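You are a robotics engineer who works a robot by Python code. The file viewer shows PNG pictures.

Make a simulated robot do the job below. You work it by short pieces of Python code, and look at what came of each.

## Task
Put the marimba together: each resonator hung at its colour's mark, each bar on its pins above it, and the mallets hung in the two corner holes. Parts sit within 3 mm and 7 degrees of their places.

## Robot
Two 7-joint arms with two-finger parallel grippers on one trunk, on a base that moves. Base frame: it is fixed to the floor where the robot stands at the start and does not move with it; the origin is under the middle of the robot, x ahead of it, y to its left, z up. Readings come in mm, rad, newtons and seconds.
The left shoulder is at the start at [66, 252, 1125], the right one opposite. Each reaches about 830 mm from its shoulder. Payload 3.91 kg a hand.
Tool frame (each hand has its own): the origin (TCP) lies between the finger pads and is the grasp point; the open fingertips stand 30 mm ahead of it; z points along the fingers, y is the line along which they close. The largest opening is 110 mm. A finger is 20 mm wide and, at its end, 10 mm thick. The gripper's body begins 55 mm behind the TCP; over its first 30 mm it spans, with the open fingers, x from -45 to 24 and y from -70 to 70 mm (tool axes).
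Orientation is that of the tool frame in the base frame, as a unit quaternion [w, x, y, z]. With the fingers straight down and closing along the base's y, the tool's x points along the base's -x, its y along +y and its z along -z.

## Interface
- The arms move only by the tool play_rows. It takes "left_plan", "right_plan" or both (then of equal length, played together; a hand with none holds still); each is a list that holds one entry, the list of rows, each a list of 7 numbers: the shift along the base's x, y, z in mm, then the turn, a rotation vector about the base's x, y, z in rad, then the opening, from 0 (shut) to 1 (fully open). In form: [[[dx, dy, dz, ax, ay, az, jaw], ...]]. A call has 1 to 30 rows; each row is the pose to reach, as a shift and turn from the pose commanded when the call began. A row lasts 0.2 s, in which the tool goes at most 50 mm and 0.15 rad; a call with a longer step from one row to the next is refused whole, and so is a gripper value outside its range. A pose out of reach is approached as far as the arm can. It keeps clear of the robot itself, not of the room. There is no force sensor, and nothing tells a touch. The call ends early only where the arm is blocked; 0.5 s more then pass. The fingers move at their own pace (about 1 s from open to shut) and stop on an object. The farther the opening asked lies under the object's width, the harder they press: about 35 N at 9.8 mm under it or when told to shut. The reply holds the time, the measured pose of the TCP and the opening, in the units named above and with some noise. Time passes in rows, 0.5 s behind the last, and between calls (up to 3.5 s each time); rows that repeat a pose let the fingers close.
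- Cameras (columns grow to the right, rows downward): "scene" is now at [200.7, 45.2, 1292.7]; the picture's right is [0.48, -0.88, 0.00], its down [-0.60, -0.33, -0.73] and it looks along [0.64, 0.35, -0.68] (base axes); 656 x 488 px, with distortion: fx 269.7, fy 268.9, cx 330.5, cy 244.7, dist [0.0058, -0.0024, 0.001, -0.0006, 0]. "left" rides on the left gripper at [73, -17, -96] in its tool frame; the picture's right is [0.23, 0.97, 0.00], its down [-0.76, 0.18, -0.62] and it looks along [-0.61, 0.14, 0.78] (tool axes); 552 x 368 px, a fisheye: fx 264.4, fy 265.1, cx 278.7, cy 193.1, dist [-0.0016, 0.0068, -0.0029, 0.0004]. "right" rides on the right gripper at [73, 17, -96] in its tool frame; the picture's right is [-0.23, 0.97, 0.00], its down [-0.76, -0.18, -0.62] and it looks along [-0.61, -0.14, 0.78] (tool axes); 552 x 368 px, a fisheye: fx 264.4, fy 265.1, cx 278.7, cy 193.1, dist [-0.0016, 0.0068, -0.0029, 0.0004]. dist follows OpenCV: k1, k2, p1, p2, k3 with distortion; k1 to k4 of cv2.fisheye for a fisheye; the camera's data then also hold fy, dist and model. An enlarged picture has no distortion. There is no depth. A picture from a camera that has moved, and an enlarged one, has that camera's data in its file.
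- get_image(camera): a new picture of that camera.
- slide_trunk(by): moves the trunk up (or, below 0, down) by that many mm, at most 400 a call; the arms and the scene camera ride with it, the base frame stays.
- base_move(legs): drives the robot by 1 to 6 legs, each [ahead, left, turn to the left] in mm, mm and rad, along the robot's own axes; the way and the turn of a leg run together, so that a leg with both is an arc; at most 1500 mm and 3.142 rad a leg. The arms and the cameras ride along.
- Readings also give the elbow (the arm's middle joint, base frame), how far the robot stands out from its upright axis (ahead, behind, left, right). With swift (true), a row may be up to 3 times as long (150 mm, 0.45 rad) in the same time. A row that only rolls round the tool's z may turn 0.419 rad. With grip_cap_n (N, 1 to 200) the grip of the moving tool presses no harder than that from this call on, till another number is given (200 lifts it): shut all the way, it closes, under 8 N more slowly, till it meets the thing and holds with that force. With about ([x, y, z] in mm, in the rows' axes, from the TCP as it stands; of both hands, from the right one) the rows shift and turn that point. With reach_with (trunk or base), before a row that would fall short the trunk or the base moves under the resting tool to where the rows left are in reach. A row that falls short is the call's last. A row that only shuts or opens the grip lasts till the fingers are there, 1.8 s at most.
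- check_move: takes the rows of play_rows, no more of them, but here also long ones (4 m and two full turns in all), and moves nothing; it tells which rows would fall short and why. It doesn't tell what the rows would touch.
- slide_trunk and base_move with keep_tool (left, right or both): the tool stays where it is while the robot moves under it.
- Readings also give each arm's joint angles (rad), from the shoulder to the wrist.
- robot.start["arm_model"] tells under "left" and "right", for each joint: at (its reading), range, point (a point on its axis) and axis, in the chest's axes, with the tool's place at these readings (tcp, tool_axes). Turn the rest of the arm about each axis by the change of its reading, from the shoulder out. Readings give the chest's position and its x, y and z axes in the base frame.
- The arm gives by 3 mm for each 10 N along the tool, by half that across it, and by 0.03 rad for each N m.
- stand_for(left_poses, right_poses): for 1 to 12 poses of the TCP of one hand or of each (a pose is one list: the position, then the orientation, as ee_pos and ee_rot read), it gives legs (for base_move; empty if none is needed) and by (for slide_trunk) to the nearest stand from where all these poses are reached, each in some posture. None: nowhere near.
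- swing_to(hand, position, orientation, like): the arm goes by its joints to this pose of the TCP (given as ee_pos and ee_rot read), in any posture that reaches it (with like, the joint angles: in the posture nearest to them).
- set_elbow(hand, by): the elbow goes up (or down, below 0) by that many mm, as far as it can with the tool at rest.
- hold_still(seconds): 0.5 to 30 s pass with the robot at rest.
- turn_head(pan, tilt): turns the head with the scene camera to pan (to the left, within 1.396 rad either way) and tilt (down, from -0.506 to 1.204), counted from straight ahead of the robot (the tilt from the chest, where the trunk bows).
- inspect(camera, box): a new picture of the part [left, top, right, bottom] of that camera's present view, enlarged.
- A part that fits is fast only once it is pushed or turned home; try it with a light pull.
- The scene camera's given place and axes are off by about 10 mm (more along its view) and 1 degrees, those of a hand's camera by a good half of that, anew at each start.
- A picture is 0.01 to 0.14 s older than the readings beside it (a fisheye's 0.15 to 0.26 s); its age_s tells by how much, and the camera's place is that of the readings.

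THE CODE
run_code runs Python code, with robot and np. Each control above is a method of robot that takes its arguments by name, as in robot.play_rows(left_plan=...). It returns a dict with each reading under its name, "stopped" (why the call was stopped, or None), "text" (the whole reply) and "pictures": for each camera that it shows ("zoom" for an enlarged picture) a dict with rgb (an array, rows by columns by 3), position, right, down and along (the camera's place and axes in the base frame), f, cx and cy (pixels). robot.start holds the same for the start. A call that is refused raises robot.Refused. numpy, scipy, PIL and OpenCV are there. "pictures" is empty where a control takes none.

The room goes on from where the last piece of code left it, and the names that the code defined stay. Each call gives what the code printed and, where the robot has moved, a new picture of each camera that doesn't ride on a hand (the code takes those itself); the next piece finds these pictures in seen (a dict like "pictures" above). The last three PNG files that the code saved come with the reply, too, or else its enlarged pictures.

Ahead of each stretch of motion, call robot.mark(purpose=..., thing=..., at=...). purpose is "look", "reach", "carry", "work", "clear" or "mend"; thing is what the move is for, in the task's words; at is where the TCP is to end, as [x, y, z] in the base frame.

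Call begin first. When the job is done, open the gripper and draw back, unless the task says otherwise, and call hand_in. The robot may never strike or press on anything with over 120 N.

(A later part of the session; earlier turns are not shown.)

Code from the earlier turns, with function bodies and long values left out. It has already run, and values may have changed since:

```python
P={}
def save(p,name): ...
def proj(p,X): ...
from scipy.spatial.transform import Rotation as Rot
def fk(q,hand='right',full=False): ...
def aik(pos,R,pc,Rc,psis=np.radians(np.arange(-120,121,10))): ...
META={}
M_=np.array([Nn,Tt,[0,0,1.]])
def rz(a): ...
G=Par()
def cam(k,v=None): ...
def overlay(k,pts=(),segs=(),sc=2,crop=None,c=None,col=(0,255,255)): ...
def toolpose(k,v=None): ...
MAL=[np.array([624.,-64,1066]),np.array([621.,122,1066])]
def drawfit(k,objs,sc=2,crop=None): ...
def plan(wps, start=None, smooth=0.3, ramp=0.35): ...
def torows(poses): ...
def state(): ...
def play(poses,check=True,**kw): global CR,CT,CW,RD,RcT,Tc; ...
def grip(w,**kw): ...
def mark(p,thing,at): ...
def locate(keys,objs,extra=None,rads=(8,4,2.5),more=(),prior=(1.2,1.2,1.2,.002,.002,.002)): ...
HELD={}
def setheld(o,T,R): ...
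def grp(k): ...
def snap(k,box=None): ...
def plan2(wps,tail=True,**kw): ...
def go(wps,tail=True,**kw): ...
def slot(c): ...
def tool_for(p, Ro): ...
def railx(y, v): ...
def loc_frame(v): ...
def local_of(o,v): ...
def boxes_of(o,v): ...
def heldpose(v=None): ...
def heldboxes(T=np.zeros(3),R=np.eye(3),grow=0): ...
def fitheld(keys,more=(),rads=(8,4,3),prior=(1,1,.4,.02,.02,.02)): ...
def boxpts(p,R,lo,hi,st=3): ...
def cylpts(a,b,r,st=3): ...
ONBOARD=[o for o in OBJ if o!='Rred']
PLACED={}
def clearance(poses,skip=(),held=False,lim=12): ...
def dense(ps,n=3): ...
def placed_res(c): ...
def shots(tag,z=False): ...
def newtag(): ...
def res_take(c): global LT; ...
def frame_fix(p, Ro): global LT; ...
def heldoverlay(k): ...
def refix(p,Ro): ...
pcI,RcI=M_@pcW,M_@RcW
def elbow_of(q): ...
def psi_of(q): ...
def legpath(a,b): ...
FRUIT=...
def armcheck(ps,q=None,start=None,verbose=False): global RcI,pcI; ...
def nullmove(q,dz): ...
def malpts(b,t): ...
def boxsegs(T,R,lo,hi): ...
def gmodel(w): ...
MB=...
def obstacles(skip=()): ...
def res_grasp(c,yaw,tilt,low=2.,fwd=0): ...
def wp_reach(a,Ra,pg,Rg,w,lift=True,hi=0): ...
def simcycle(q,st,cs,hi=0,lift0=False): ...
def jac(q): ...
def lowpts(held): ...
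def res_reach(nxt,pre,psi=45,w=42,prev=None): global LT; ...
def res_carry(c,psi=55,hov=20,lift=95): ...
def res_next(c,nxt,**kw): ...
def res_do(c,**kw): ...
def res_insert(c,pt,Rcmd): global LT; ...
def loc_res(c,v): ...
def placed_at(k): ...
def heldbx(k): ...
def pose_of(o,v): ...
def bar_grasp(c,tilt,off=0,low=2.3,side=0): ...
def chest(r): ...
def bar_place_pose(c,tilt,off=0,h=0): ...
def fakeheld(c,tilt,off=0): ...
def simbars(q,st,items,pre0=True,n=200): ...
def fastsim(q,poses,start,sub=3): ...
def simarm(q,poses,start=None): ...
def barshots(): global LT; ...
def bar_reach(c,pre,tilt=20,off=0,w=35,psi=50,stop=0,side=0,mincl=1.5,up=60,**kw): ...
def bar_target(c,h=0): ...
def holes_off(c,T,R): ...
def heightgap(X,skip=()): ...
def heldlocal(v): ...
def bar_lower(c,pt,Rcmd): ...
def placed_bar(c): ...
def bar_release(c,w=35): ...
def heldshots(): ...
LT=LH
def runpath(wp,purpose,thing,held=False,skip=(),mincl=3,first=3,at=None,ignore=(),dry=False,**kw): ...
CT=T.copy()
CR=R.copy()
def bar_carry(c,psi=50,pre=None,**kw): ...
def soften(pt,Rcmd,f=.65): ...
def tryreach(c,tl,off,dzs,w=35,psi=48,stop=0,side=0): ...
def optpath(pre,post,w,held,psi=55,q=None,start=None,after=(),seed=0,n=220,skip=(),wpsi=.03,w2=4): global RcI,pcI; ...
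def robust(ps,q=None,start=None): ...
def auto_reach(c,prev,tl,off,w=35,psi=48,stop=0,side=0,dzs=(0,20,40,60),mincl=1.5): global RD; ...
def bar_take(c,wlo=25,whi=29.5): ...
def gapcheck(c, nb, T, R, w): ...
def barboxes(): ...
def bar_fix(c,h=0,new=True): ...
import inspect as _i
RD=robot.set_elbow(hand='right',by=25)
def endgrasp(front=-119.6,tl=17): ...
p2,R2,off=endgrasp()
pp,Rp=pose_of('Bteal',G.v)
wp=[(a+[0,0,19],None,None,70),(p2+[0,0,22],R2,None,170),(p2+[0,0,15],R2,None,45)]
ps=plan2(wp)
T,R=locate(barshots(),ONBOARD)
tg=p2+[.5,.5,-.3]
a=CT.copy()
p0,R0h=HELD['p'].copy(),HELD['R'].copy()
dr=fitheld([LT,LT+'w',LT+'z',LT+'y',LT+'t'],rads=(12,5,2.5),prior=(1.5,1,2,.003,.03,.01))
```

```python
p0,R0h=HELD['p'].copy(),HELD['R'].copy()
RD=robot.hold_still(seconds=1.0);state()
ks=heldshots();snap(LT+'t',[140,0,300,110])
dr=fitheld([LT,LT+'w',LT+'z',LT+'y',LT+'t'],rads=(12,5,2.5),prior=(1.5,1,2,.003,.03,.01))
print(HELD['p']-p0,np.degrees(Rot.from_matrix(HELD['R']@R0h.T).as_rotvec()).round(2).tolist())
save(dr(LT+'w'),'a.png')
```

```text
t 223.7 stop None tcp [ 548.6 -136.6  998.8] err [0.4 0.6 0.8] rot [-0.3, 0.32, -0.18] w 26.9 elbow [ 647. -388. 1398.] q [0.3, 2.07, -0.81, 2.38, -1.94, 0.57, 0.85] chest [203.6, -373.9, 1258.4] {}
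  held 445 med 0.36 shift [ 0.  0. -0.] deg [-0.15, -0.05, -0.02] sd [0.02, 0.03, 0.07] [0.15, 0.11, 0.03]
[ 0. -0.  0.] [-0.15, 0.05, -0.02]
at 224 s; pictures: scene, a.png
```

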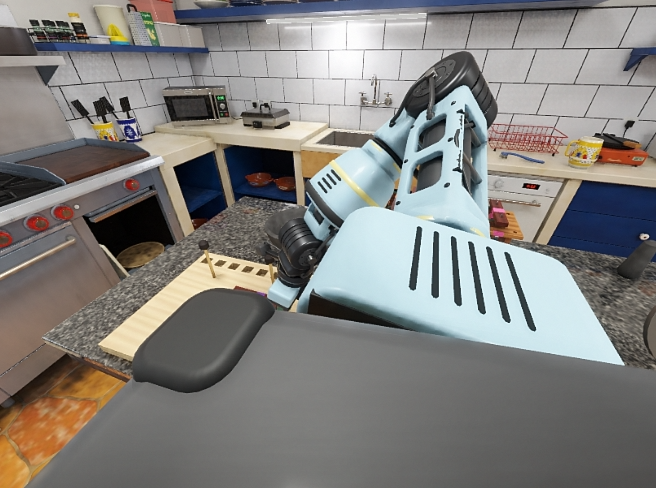

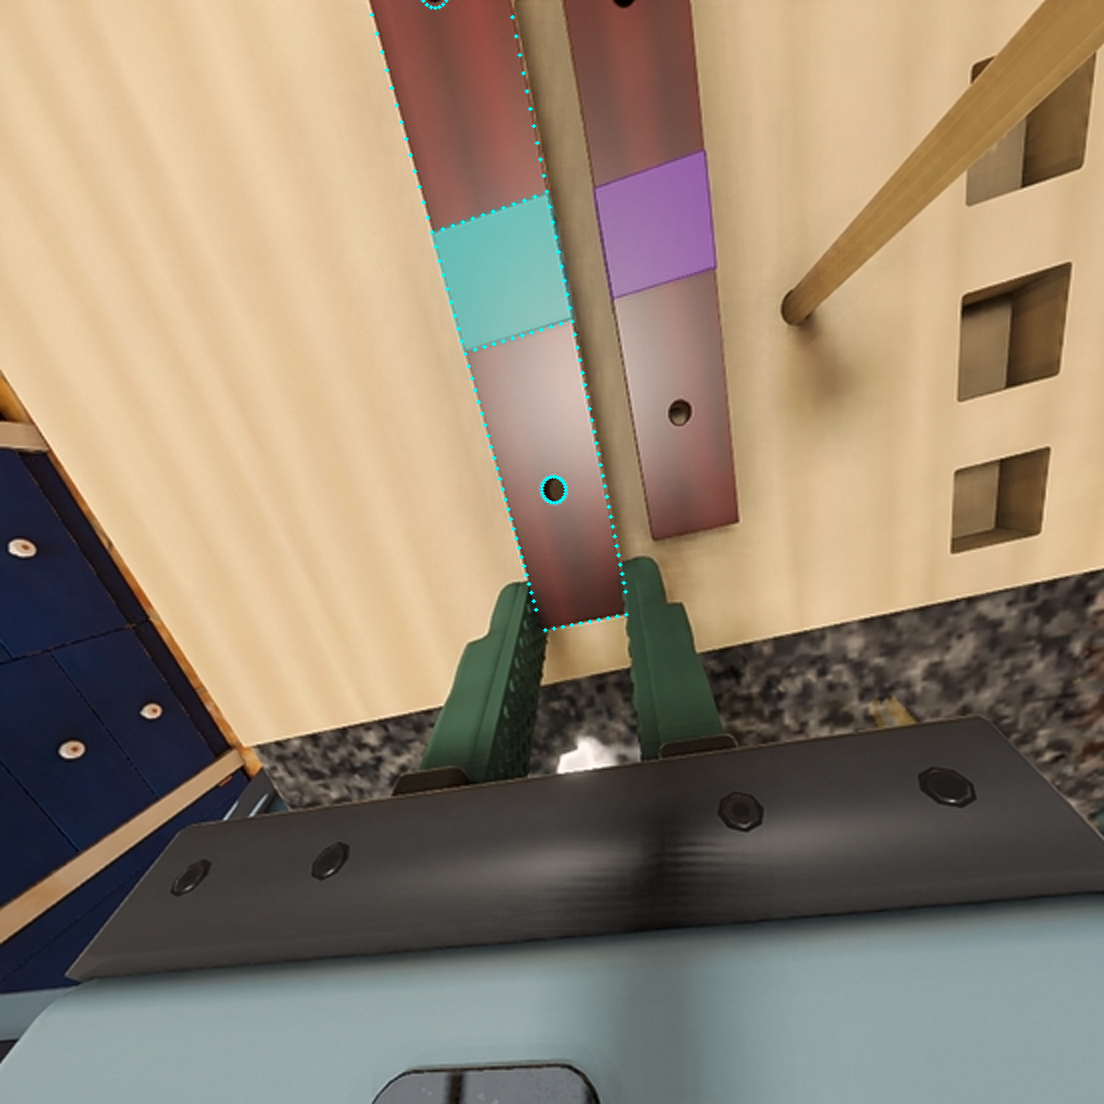

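```python
kg=[k for k in META if abs(META[k]['t']-221.8)<.06][0];print(kg)
Tg,Rgr=toolpose(kg)
pw=Tg+Rgr@HELD['p'];Rw=Rgr@HELD['R'];print(pw,np.degrees(Rot.from_matrix(Rw).as_euler('zyx')))
pw[2]=955.7;Rw=rz(np.arctan2(Rw[1,0],Rw[0,0]))
HELD['p']=Rgr.T@(pw-Tg);HELD['R']=Rgr.T@Rw
dr=fitheld([LT,LT+'w',LT+'z',LT+'y'],rads=(5,3,2.5),prior=(1.5,1,.05,.001,.001,.01))
print(HELD['p'])
save(dr(LT+'z'),'a.png')
c='teal';ph,Rh=tool_for(*bar_target(c,27));a=CT.copy();print(ph)
pre=[(a+[0,0,40],None,None,160)]
post=[(ph+[-5,3,30],Rh,None,235),(ph+[0,0,14],Rh,None,90),(ph,Rh,None,55)]
wp=optpath(pre,post,None,True,psi=45,after=[(ph-[0,0,27],None,None,100)])
ps=runpath(wp,'carry','teal bar',held=True,dry=True)
Q=armcheck(ps)[0]
for p_,q_ in zip(ps,Q): print(p_[0].round(),q_.round(2).tolist(),round(psi_of(q_)))
```

```text
rk58
[548.2 -47.1 954.6] [89.8 -0.5 -0.6]
  held 339 med 0.4 shift [-0.1 -0.2 -0.1] deg [-0.03, -0.09, -0.09] sd [0.02, 0.03, 0.04] [0.06, 0.05, 0.04]
[79.2 -0.8 47.5]
[ 905.2 -456.2 1143.7]
  via [-143.  136.   18. -137.   38.   64.   59.   -2.] cost 5.92
20 rows {'pins/held': (6.0, 56)}
  arm: to fruit 103 to parts 196 psi 47 -> 52 q end [1.02, 2.47, -1.55, 1.47, -1.13, 0.98, 0.57] margin 0.05 j 2 max step 0.19
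  if the elbow began 5 mm off: [(52, 2.08, 0.18, 0.58), (52, 2.12, 0.2, 0.52)]
  arm: to fruit 103 to parts 196 psi 47 -> 52 q end [1.02, 2.47, -1.55, 1.47, -1.13, 0.98, 0.57] margin 0.05 j 2 max step 0.19
[ 548. -137. 1008.] [0.31, 2.1, -0.8, 2.39, -1.91, 0.56, 0.84] 47
[ 546. -134. 1037.] [0.33, 2.19, -0.75, 2.41, -1.75, 0.55, 0.75] 46
[ 534. -120. 1074.] [0.35, 2.23, -0.63, 2.41, -1.56, 0.62, 0.66] 48
[ 536. -116. 1102.] [0.4, 2.28, -0.59, 2.39, -1.42, 0.68, 0.61] 49
[ 570. -135. 1115.] [0.51, 2.35, -0.72, 2.37, -1.34, 0.68, 0.56] 48
[ 607. -157. 1126.] [0.6, 2.41, -0.85, 2.32, -1.26, 0.69, 0.5] 47
[ 645. -180. 1137.] [0.66, 2.45, -0.94, 2.26, -1.2, 0.72, 0.45] 47
[ 682. -202. 1147.] [0.71, 2.49, -1.02, 2.19, -1.14, 0.75, 0.42] 48
[ 720. -224. 1158.] [0.74, 2.51, -1.08, 2.1, -1.1, 0.79, 0.4] 48
[ 757. -246. 1169.] [0.77, 2.51, -1.13, 1.99, -1.07, 0.84, 0.4] 49
[ 794. -268. 1180.] [0.77, 2.51, -1.17, 1.87, -1.03, 0.89, 0.4] 48
[ 825. -297. 1185.] [0.78, 2.51, -1.22, 1.77, -1.0, 0.91, 0.41] 48
[ 845. -336. 1183.] [0.84, 2.51, -1.3, 1.72, -1.04, 0.95, 0.46] 49
[ 864. -376. 1180.] [0.93, 2.51, -1.36, 1.65, -1.1, 1.0, 0.52] 53
[ 883. -416. 1177.] [0.97, 2.51, -1.42, 1.57, -1.11, 1.03, 0.55] 53
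[ 899. -448. 1171.] [0.99, 2.5, -1.48, 1.49, -1.11, 1.03, 0.56] 53
[ 904. -456. 1158.] [1.01, 2.48, -1.52, 1.46, -1.11, 1.01, 0.56] 52
[ 905. -456. 1147.] [1.02, 2.47, -1.54, 1.47, -1.12, 0.99, 0.57] 52
[ 905. -456. 1144.] [1.02, 2.47, -1.55, 1.47, -1.13, 0.98, 0.57] 52
[ 905. -456. 1144.] [1.02, 2.47, -1.55, 1.47, -1.13, 0.98, 0.57] 52
at 224 s; pictures: a.png
```

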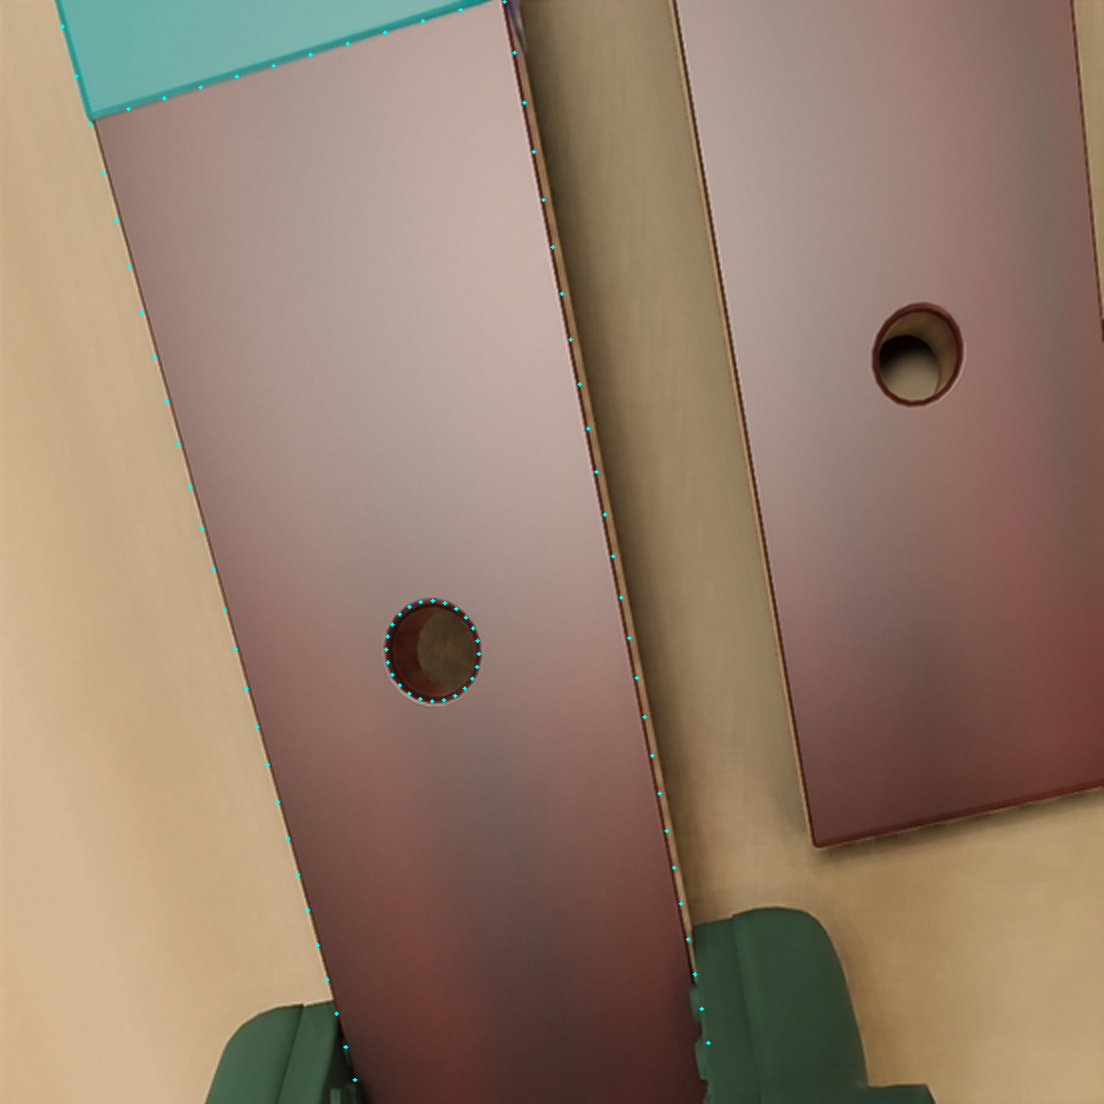

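```python
def armdist(Q):
    out=[]
    for q in Q:
        pts=pcI+fk(q,full=True)[2]@RcI.T;S=np.vstack([np.linspace(pts[1],pts[3],8),np.linspace(pts[3],pts[5],8)])
        out.append(round(np.linalg.norm(S[:,None]-FRUIT,axis=2).min()))
    return out
print(armdist(Q));print(clearance(dense(ps),held=True,lim=45))
```

```text
[103, 128, 168, 180, 180, 180, 180, 180, 180, 180, 180, 180, 180, 180, 180, 180, 180, 180, 180, 180]
{'pins/held': (6.0, 59), 'Bpurple/held': (15.1, 0), 'MR/held': (19.0, 15), 'Bpurple/tip': (23.4, 0), 'Bgreen/held': (23.4, 59), 'Bblue/held': (23.4, 59), 'pins/tip': (25.6, 59), 'Bpurple/tip2': (26.3, 0), 'rails/held': (27.0, 59), 'Bgreen/tip': (28.2, 59), 'pins/tip2': (28.7, 59), 'Bblue/tip': (28.8, 59), 'Bgreen/tip2': (29.7, 59), 'Bblue/tip2': (30.8, 59), 'fruit/wrist': (33.4, 0), 'Rteal/held': (34.8, 59), 'Rblue/held': (38.0, 59), 'Rgreen/held': (38.4, 59), 'rails/tip': (39.6, 59), 'fruit/tip2': (43.3, 26), 'fruit/tip': (43.8, 27), 'rails/tip2': (43.8, 59)}
at 224 s; pictures: none, as the robot has not moved
```

```python
runpath(wp,'carry','teal bar',held=True,mincl=1.5,at=tool_for(*bar_target('teal'))[0])
pt,Rcmd,dr,T,R=bar_fix('teal',.2);print(pt-CT,np.degrees(Rot.from_matrix(Rcmd@CR.T).as_rotvec()))
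save(drawfit(LT+'w',['F']),'a.png');save(dr(LT),'b.png')
```

```text
20 rows {'pins/held': (6.0, 56)}
  arm: to fruit 103 to parts 196 psi 47 -> 52 q end [1.02, 2.47, -1.55, 1.47, -1.13, 0.98, 0.57] margin 0.05 j 2 max step 0.19
  if the elbow began 5 mm off: [(52, 2.08, 0.18, 0.58), (52, 2.12, 0.2, 0.52)]
t 228.0 stop None tcp [ 904.8 -456.6 1144.8] err [-0.4 -0.4  1.1] rot [0.14, 0.26, 0.06] w 26.9 elbow [ 582. -577. 1405.] q [1.03, 2.46, -1.54, 1.47, -1.14, 1.0, 0.58] chest [204.5, -375.7, 1259.5] {"right joints allow a turn about the tool's z of": [3.84, -3.665]}
  held 321 med 0.34 shift [-0.  -0.3  0. ] deg [0.03, -0.31, -0.26] sd [0.02, 0.03, 0.05] [0.11, 0.1, 0.04]
  seen 196 med 0.35 tool [ 905.1 -456.8 1144.6] vs cmd [-0.1 -0.6  0.9] [0.21, 0.25, -0.07] g [ 0.8  0.3 -0.9] [0.0, -0.11, 0.09]
  holes vs pin tips [-0.2 -1.2  6.7] [-0.2 -0.7  6.6]
[  0.2   0.6 -26.4] [-0.2  0.1  0.3]
at 228 s; pictures: scene, a.png, b.png
```

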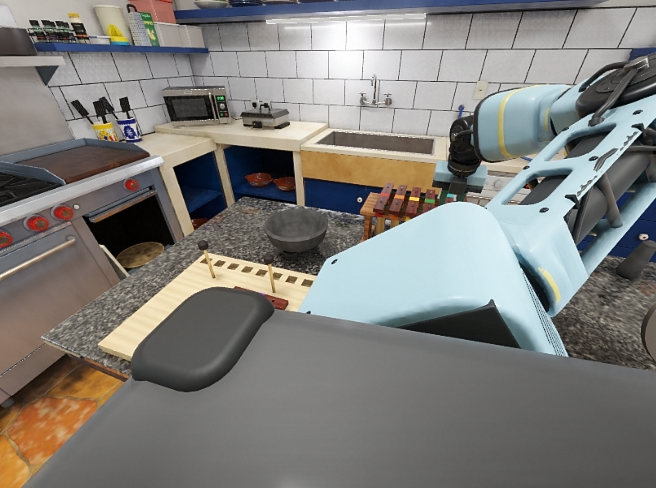

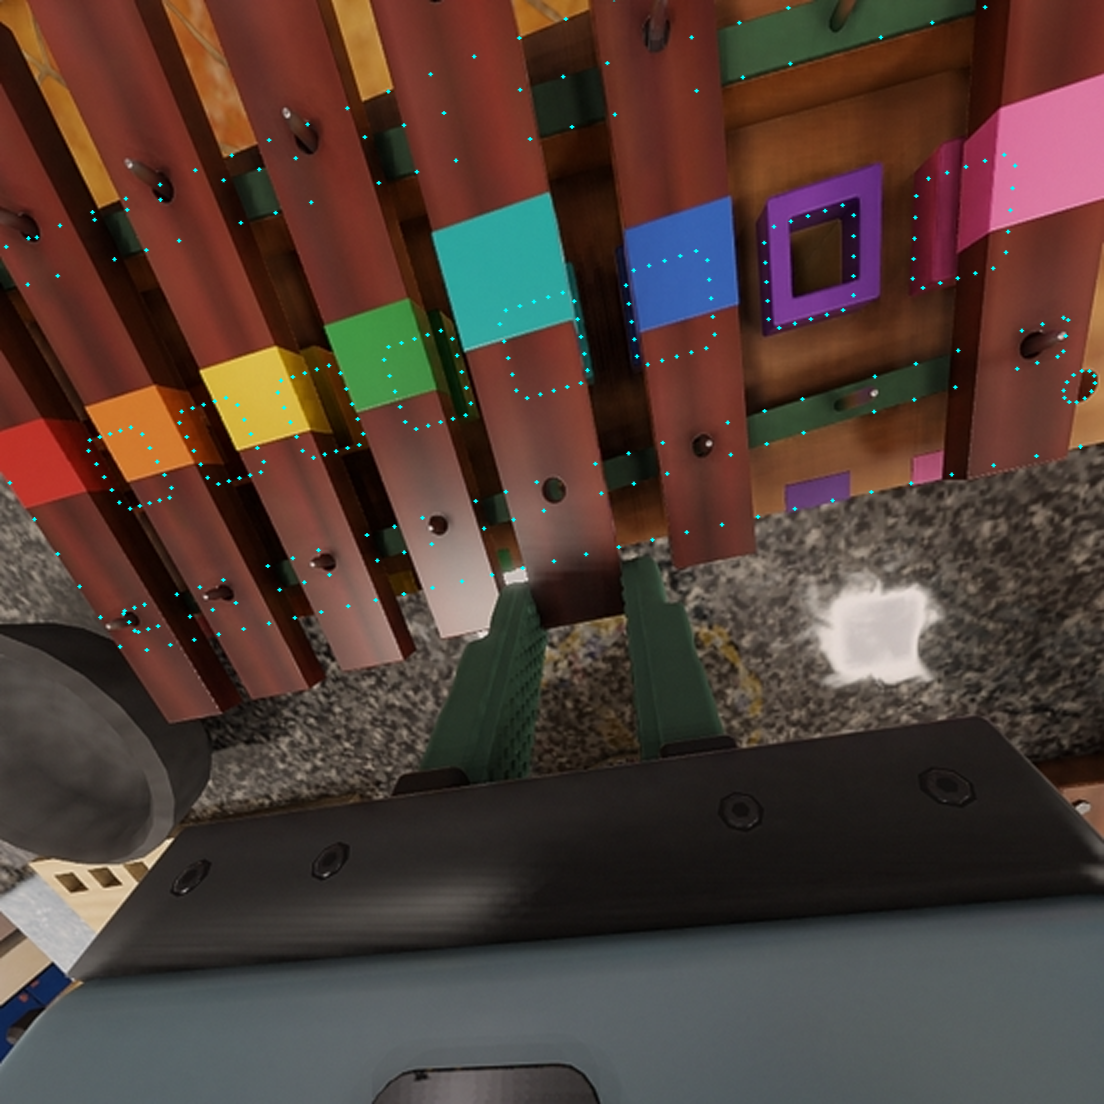

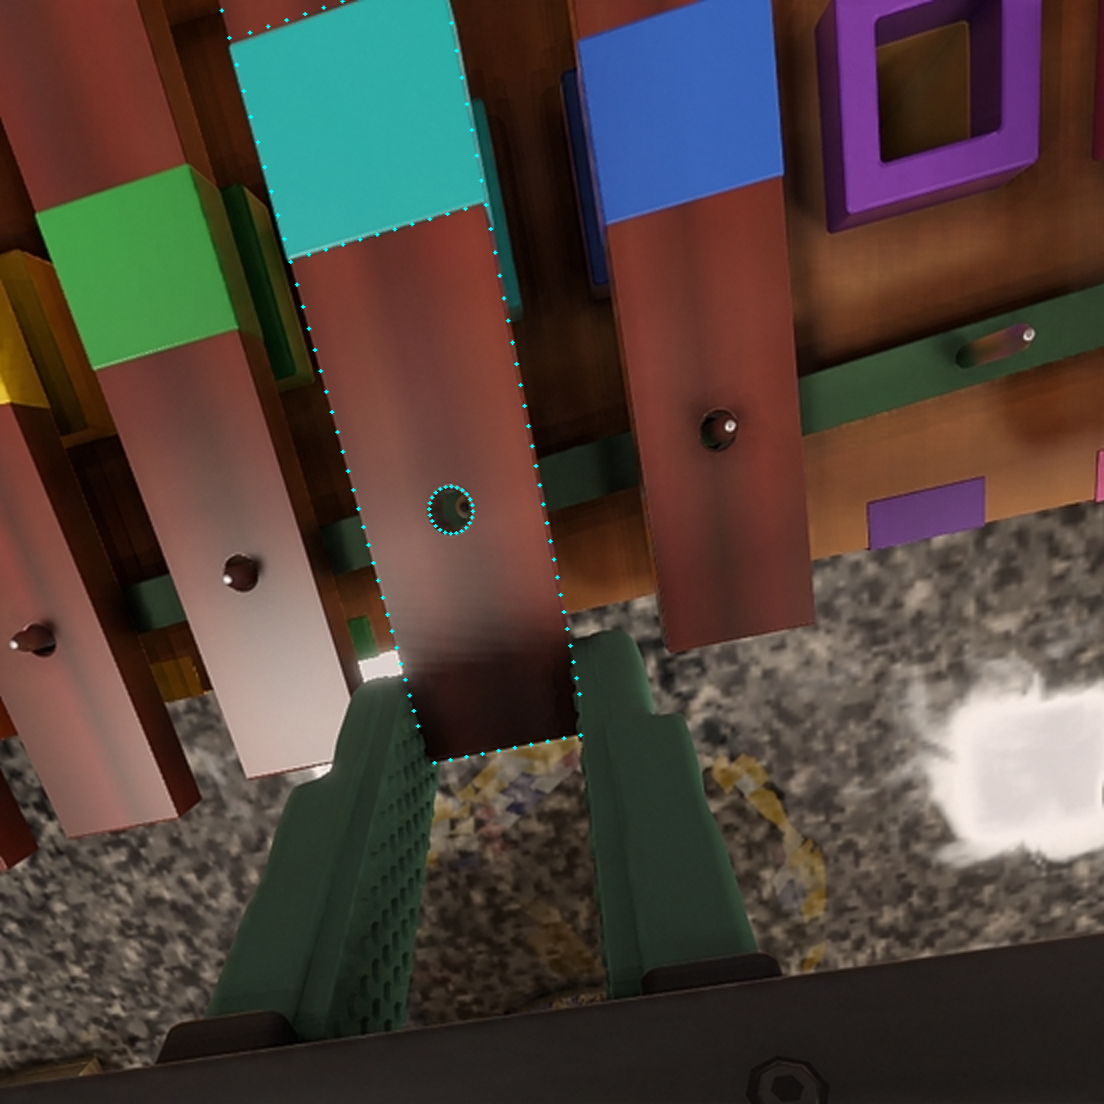

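```python
d,dr=bar_lower('teal',*soften(pt,Rcmd,.8))
print(HELD['p'])
```

```text
t 229.8 stop None tcp [ 907.5 -456.4 1119.1] err [ 2.1 -0.7  1.8] rot [0.31, -0.01, -0.32] w 26.8 elbow [ 584. -577. 1401.] q [1.05, 2.44, -1.6, 1.48, -1.17, 0.94, 0.6] chest [204.5, -375.8, 1259.5] {"right joints allow a turn about the tool's z of": [3.84, -3.665]}
  held 319 med 0.32 shift [-0.  0.  0.] deg [-0.01, -0.11, -0.04] sd [0.02, 0.04, 0.05] [0.11, 0.1, 0.04]
  seen 150 med 0.43 tool [ 905.1 -455.7 1117.8] vs cmd [-0.2 -0.   0.5] [0.4, 0.03, -0.36] g [ 0.2  0.3 -0.4] [-0.06, -0.08, 0.01]
  holes vs pin tips [ -0.1  -0.2 -19.6] [ -0.1   0.4 -20.2]
  bar rel place [-0.1  0.1  1.1]
[79.1 -0.5 47.4]
at 230 s; pictures: scene, 534_zoom.png, 535_zoom.png, 536_zoom.png
```

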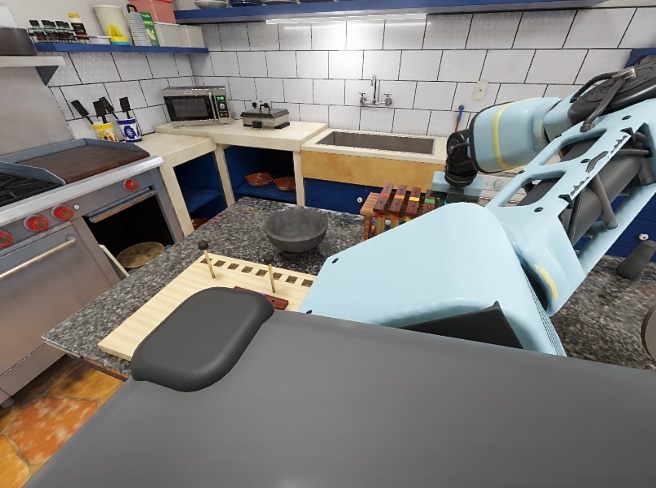

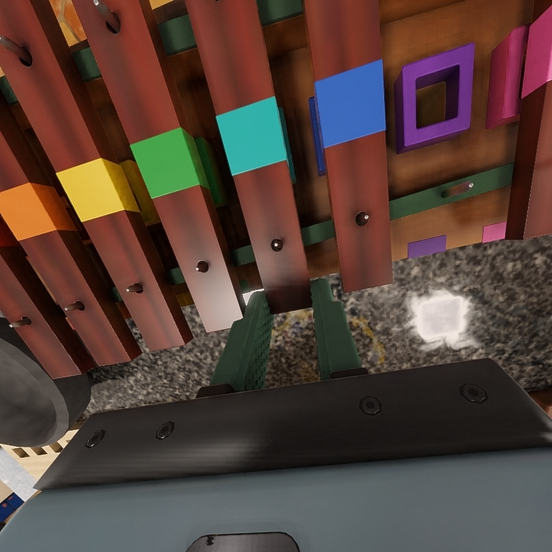

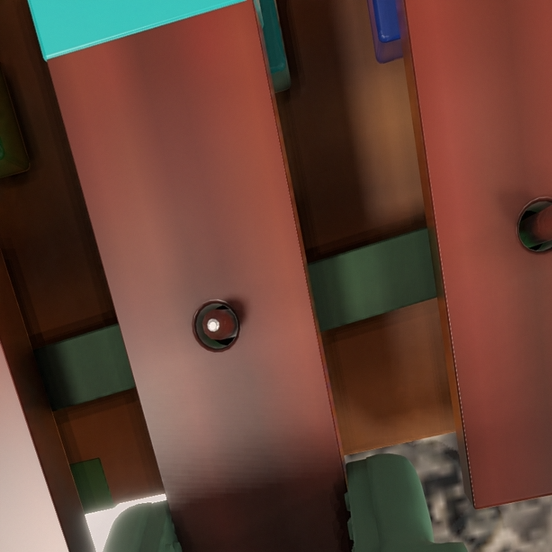

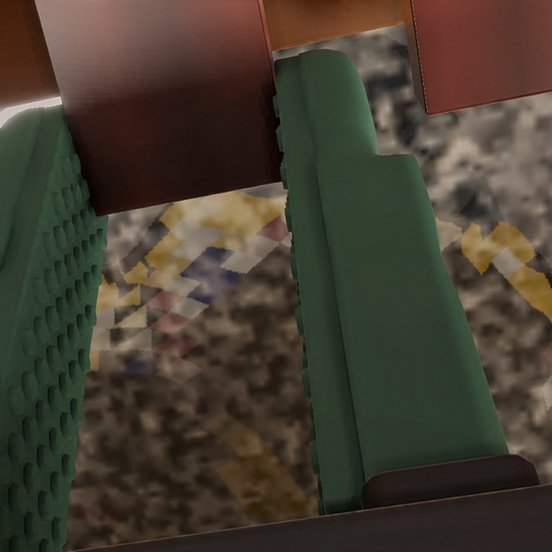

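```python
def robust2(ps,q,start,dzs=(-14,-7,0,5)):
    out=[]
    for dz in dzs:
        Q=fastsim(nullmove(q,dz) if dz else q,ps,start,4)[0];out.append((dz,round(psi_of(Q[-1])),round(float(Q[:,1].min()),2),round(float(np.abs(np.diff(Q,axis=0)).max()),2),round(float(Q[:,5].min()),2),min(armdist(Q))))
    print('  (dz,psi,q2min,step,q6min,fruit)',out);return out
a=CT.copy();wr=35;pre=[(a+[0,0,20],None,wr,90),(a+[-4,2,45],None,wr,180)];st=(pre[-1][0],CR,wr)
armcheck([(CT,CR,0)]);q1=fastsim(RD['right_joint angles'],plan([(st[0],None,None,100)]),(CT,CR))[0][-1]
cand={}
for tl,off in[(23,-50),(20,-55),(17,-60)]:
    pg,Rg=bar_grasp('purple',tl,off,low=2.8);print(tl,off,pg,clearance([(pg+[0,0,h],Rg,35) for h in range(0,130,10)],lim=25,skip=['Bpurple']))
    qq=aik(pg,Rg,50) if False else None
```

```text
arm: to fruit 179 to parts 475 psi 51 -> 51 q end [1.05, 2.44, -1.6, 1.49, -1.17, 0.93, 0.6] margin 0.13 j 2 max step 0
23 -50 [586.9 -99.2 978.2] {'MR/tip2': (6.9, 10), 'MR/tip': (7.1, 10), 'MR/cam': (13.3, 0), 'MR/fin': (13.3, 8), 'MR/rail': (23.2, 1)}
20 -55 [ 586.9 -103.   978.3] {'MR/tip2': (10.8, 9), 'MR/tip': (11.2, 10), 'MR/cam': (11.6, 0), 'MR/fin': (16.9, 7), 'MR/rail': (23.9, 1)}
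17 -60 [ 586.8 -106.8  978.3] {'MR/cam': (9.7, 0), 'MR/tip2': (15.2, 10), 'MR/tip': (15.6, 10), 'MR/fin': (20.5, 7), 'MR/rail': (24.6, 2)}
at 230 s; pictures: none, as the robot has not moved
```

```python
pg,Rg=bar_grasp('purple',20,-55,low=2.8);w=35
post=[(pg+[-6,-4,60],Rg,w,235),(pg+[0,0,20],Rg,w,150),(pg,Rg,w,50)]
for psi,w2,seed in[(42,0,0),(42,0,1),(42,2,2)]:
    wp=optpath([],post,w,False,psi=psi,q=q1,start=st,w2=w2,seed=seed,wpsi=.06);ps=plan2(wp,start=st);Q,dm,dl,mg=armcheck(ps,q1,st);robust2(ps,q1,st);print(len(ps),clearance(dense(ps)[6:],lim=20,skip=['Bpurple']));cand[seed]=wp
```

```text
via [-29. 112.  68. -39. -48.  57.  63. -62.] cost 6.38
  arm: to fruit 88 to parts 145 psi 52 -> 52 q end [0.33, 1.94, -0.84, 2.2, -1.91, 0.56, 0.69] margin 0.05 j 2 max step 0.13
  (dz,psi,q2min,step,q6min,fruit) [(-14, 56, 1.9, 0.13, 0.63, 85), (-7, 54, 1.92, 0.13, 0.59, 87), (0, 52, 1.94, 0.13, 0.56, 88), (5, 52, 1.94, 0.13, 0.56, 88)]
24 {'MR/cam': (11.6, 65), 'MR/tip2': (19.0, 61), 'MR/tip': (19.3, 56)}
  via [ 11.  69.  82. -66. -35.  56.  71. -68.] cost 6.42
  arm: to fruit 89 to parts 145 psi 52 -> 51 q end [0.31, 1.95, -0.82, 2.2, -1.91, 0.55, 0.7] margin 0.06 j 2 max step 0.12
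  (dz,psi,q2min,step,q6min,fruit) [(-14, 56, 1.9, 0.13, 0.62, 85), (-7, 54, 1.92, 0.13, 0.59, 87), (0, 51, 1.95, 0.12, 0.55, 89), (5, 50, 1.97, 0.12, 0.52, 90)]
24 {'MR/cam': (11.6, 65), 'MR/tip2': (19.0, 56), 'MR/tip': (19.3, 56)}
  via [ -41.  155.   94.  -27. -108.   99.  -20.  -11.] cost 6.57
  arm: to fruit 91 to parts 145 psi 53 -> 48 q end [0.21, 1.99, -0.76, 2.2, -1.92, 0.49, 0.74] margin 0.05 j 2 max step 0.19
  (dz,psi,q2min,step,q6min,fruit) [(-14, 54, 1.92, 0.18, 0.59, 87), (-7, 51, 1.95, 0.19, 0.55, 89), (0, 48, 1.99, 0.19, 0.48, 91), (5, 47, 1.99, 0.19, 0.48, 91)]
23 {'MR/cam': (11.6, 62), 'MR/tip2': (19.0, 58), 'MR/tip': (19.3, 53)}
at 230 s; pictures: none, as the robot has not moved
```

```python
r=np.hypot(FRUIT[:,0]-630,FRUIT[:,1]+425);print(sorted(set(zip(r.round(),FRUIT[:,2].round()))))
pts=pcI+fk(Q[-1],full=True)[2]@RcI.T;print(pts.round())
S=np.vstack([np.linspace(pts[1],pts[3],8),np.linspace(pts[3],pts[5],8)]);D=np.linalg.norm(S[:,None]-FRUIT,axis=2);i,j=np.unravel_index(D.argmin(),D.shape);print(i,S[i],FRUIT[j])
print(list(P.keys())[:60]);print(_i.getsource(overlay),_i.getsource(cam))
```

```text
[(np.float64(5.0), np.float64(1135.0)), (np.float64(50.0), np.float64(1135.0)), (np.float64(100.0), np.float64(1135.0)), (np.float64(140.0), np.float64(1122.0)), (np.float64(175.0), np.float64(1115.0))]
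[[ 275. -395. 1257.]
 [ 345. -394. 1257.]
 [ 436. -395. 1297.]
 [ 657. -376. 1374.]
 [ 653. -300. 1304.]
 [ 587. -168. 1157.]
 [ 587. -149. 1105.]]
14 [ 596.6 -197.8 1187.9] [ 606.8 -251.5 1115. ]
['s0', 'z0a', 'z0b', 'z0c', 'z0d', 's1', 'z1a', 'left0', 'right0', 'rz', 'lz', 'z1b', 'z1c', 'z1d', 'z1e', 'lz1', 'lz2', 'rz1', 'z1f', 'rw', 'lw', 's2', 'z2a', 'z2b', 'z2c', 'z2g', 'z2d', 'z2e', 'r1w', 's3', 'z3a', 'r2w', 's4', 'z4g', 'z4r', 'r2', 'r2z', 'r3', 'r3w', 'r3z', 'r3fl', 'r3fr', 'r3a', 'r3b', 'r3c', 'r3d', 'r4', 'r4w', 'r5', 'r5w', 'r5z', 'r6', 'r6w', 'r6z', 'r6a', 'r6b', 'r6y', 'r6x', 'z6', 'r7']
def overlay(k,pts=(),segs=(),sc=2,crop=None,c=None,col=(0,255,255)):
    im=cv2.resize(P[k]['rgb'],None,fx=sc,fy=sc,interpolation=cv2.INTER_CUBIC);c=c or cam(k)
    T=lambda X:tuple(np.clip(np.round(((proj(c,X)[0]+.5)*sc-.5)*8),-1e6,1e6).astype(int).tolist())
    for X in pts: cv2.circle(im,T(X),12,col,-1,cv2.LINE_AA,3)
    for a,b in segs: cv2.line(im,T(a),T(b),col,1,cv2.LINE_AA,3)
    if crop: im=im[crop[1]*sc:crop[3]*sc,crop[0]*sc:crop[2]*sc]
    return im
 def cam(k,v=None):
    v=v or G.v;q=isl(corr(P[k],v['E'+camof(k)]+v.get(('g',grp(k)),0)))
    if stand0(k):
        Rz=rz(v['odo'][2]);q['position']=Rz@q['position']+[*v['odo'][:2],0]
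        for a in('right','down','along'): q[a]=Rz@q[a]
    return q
at 230 s; pictures: none, as the robot has not moved
```

```python
ims=[]
for k in['s1','s2','s4']:
    im=overlay(k,FRUIT[::2],sc=3);u=proj(cam(k),np.array([630,-425,1100.]))[0];print(k,u)
    x0=int(np.clip(u[0]-170,0,656-340))*3;y0=int(np.clip(u[1]-150,0,488-300))*3;ims.append(im[y0:y0+900,x0:x0+1020])
for i,im in enumerate(ims): save(im,'abc'[i]+'.png')
```

```text
s1 [404.8 205.4]
s2 [384.5 239.6]
s4 [465.  284.2]
at 230 s; pictures: a.png, b.png, c.png
```

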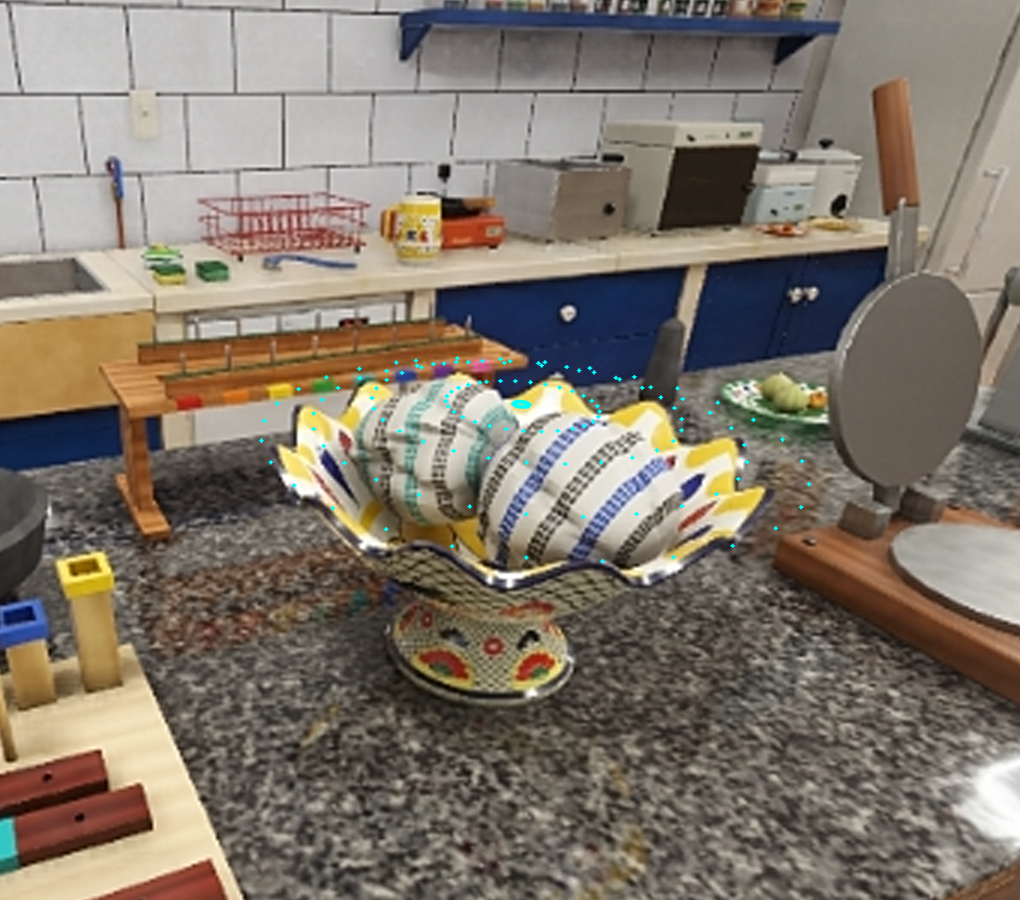

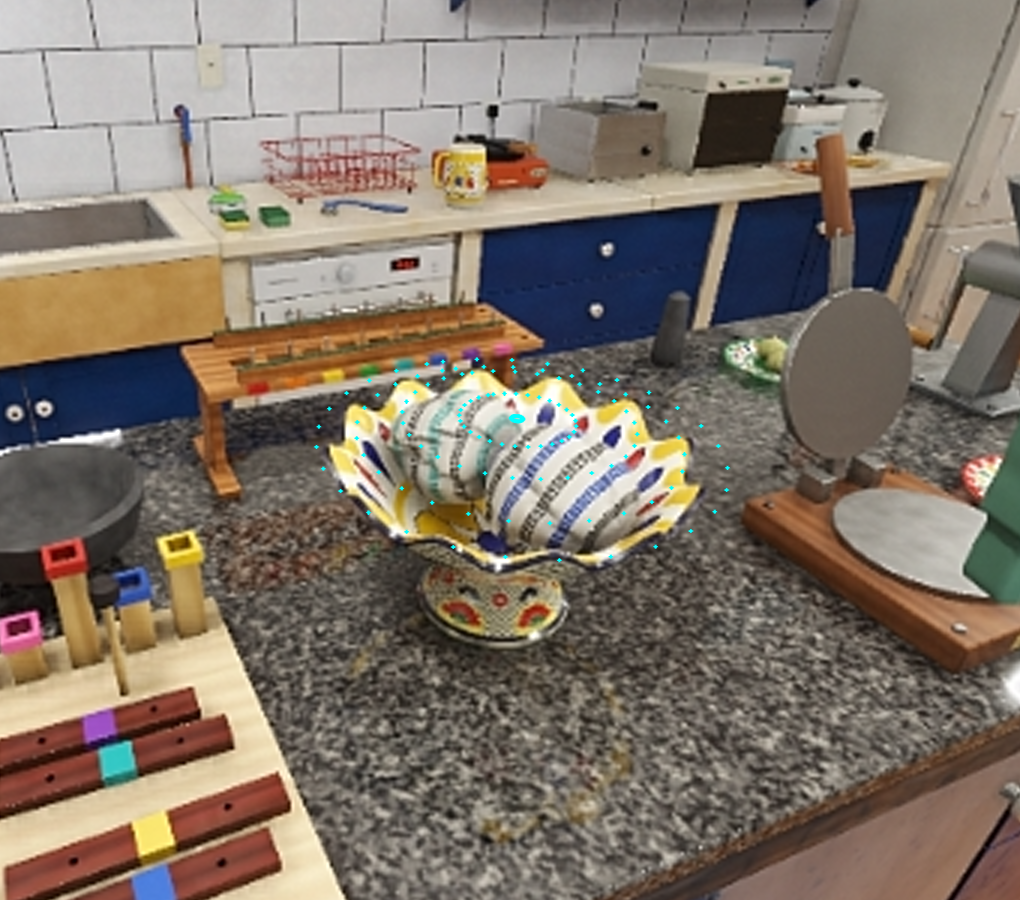

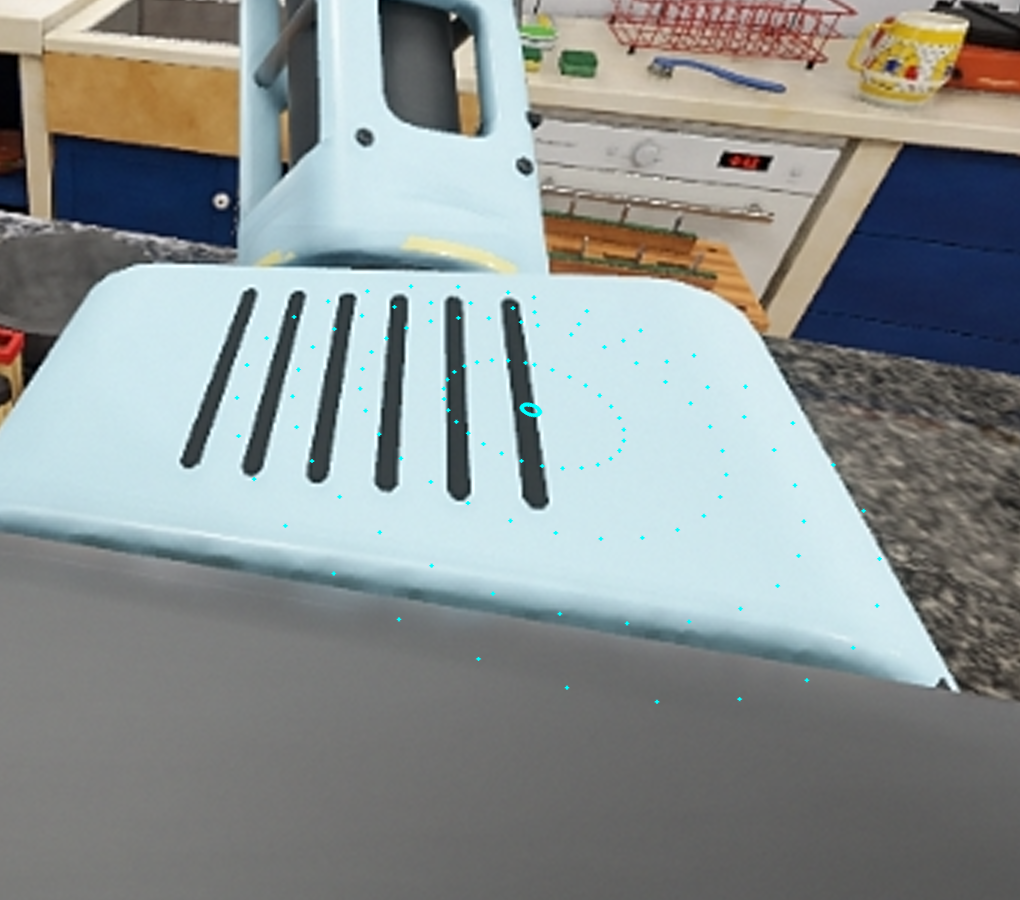

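```python
def runpath(wp,purpose,thing,held=False,skip=(),mincl=3,first=3,at=None,ignore=(),dry=False,dmin=82,**kw):
    ps=plan2(wp);cl=clearance(dense(ps)[first:],held=held,lim=8,skip=skip);print(len(ps),'rows',cl)
    Q,dm,dl,mg=armcheck(ps);m2=mg[1];mg[1]=1;rb=robust(ps)
    if dry: return ps
    assert all(v[0]>mincl for k,v in cl.items() if k.split('/')[0] not in ignore) and dm>dmin and dl>85 and mg.min()>.03 and m2>.01
    assert np.abs(np.diff(Q,axis=0)).max()<.27 and all(x[1]>1.7 and x[2]<.33 for x in rb)
    mark(purpose,thing,ps[-1][0] if at is None else at);play(ps,**kw)
    print('  joints vs forecast',np.abs(np.array(RD['right_joint angles'])-Q[-1]).max().round(2),'psi',round(psi_of(np.array(RD['right_joint angles']))))
pre=bar_release('teal')
runpath(pre+cand[1],'reach','purple bar',skip=['Bpurple'],ignore=list(PLACED),mincl=1.5,at=pg)
T,R=locate(barshots(),ONBOARD);print('  tool vs grasp',T-pg)
save(drawfit(LT+'w',ONBOARD),'a.png')
```

```text
t 230.4 stop None tcp [ 907.5 -456.4 1119.1] err [ 2.1 -0.7  1.8] rot [0.31, -0.01, -0.32] w 35.0 elbow [ 584. -577. 1401.] q [1.05, 2.44, -1.6, 1.48, -1.17, 0.94, 0.6] chest [204.5, -375.8, 1259.5] {"right joints allow a turn about the tool's z of": [3.84, -3.665]}
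26 rows {'Bgreen/tip': (5.4, 0), 'Bteal/tip': (5.6, 0), 'Bblue/tip': (7.5, 0)}
  arm: to fruit 89 to parts 145 psi 51 -> 51 q end [0.31, 1.95, -0.83, 2.2, -1.91, 0.55, 0.7] margin 0.06 j 2 max step 0.12
  if the elbow began 5 mm off: [(53, 1.93, 0.13, 0.58), (50, 1.97, 0.12, 0.52)]
t 235.7 stop None tcp [ 586.9 -101.8  979.9] err [0.  1.2 1.6] rot [-0.18, 0.16, -0.1] w 35.0 elbow [ 668. -406. 1334.] q [0.59, 1.88, -1.01, 2.19, -1.88, 0.67, 0.62] chest [204.4, -375.4, 1259.2] {"right joints allow a turn about the tool's z of": [2.443, -4.887]}
  joints vs forecast 0.27 psi 59
  seen 123 med 0.41 tool [ 586.8 -102.3  981.9] vs cmd [-0.1  0.7  3.6] [-0.17, 0.19, -0.13] g [-0.4  0.6 -3.6] [0.01, -0.04, 0.02]
  tool vs grasp [-0.1  0.7  3.6]
at 236 s; pictures: scene, a.png
```

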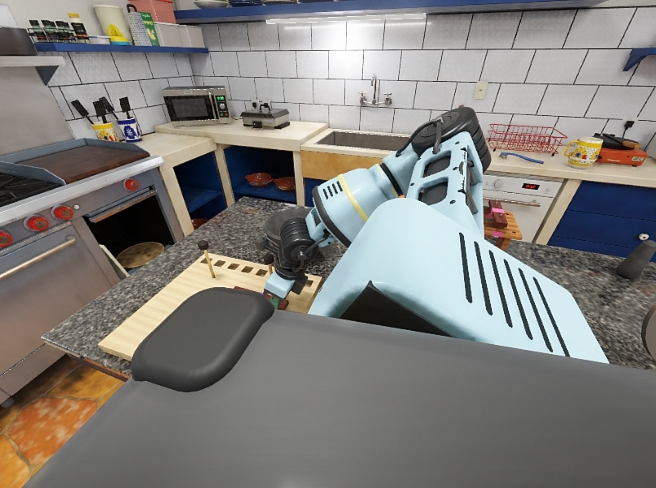

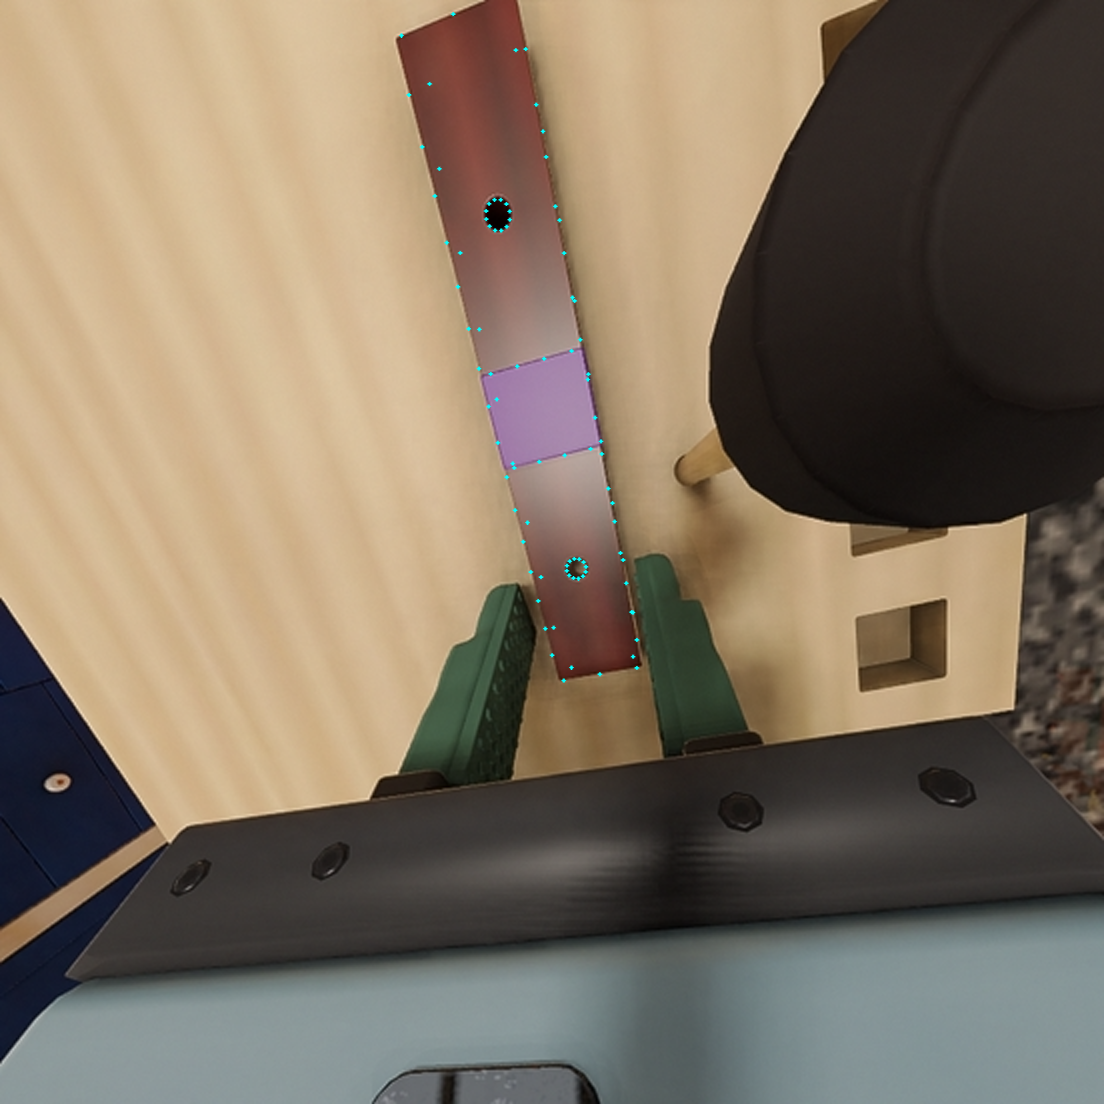

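```python
dr=bar_take('purple')
kM=LT;snap(LT+'m',[330,0,552,222]);snap(LT+'f');snap(LT+'s',[290,80,360,150])
save(P[LT+'m']['rgb'],'a.png');save(overlay(LT+'f',sc=2),'b.png');save(P[LT+'s']['rgb'],'c.png')
print(MB,MAL)
```

```text
t 236.3 stop None tcp [ 586.9 -101.8  980. ] err [0.  1.2 1.7] rot [-0.25, 0.25, -0.08] w 27.4 elbow [ 668. -406. 1334.] q [0.59, 1.88, -1.01, 2.19, -1.88, 0.67, 0.62] chest [204.4, -375.5, 1259.2] {"right joints allow a turn about the tool's z of": [2.443, -4.887]}
  seen 107 med 0.45 tool [ 587.6 -102.6  980. ] vs cmd [0.8 0.4 1.7] [-0.19, 0.26, 0.11] g [ 0.4  0.1 -1.8] [0.04, 0.05, -0.19]
  held 453 med 0.49 shift [-0.1  0.1  0. ] deg [-0.22, -0.02, 0.03] sd [0.02, 0.02, 0.06] [0.16, 0.07, 0.03]
  held at [51.4 -0.5 44. ] in world [587.2 -39.4 956. ] [-0.16, -0.19, 89.74]
{'R': (array([626.5, -63.2, 944. ]), array([ 626.3,  -63.2, 1065.3])), 'L': (array([621.8, 125. , 944. ]), array([ 621.8,  125. , 1065.3]))} [array([ 624.,  -64., 1066.]), array([ 621.,  122., 1066.])]
at 236 s; pictures: scene, a.png, b.png, c.png
```

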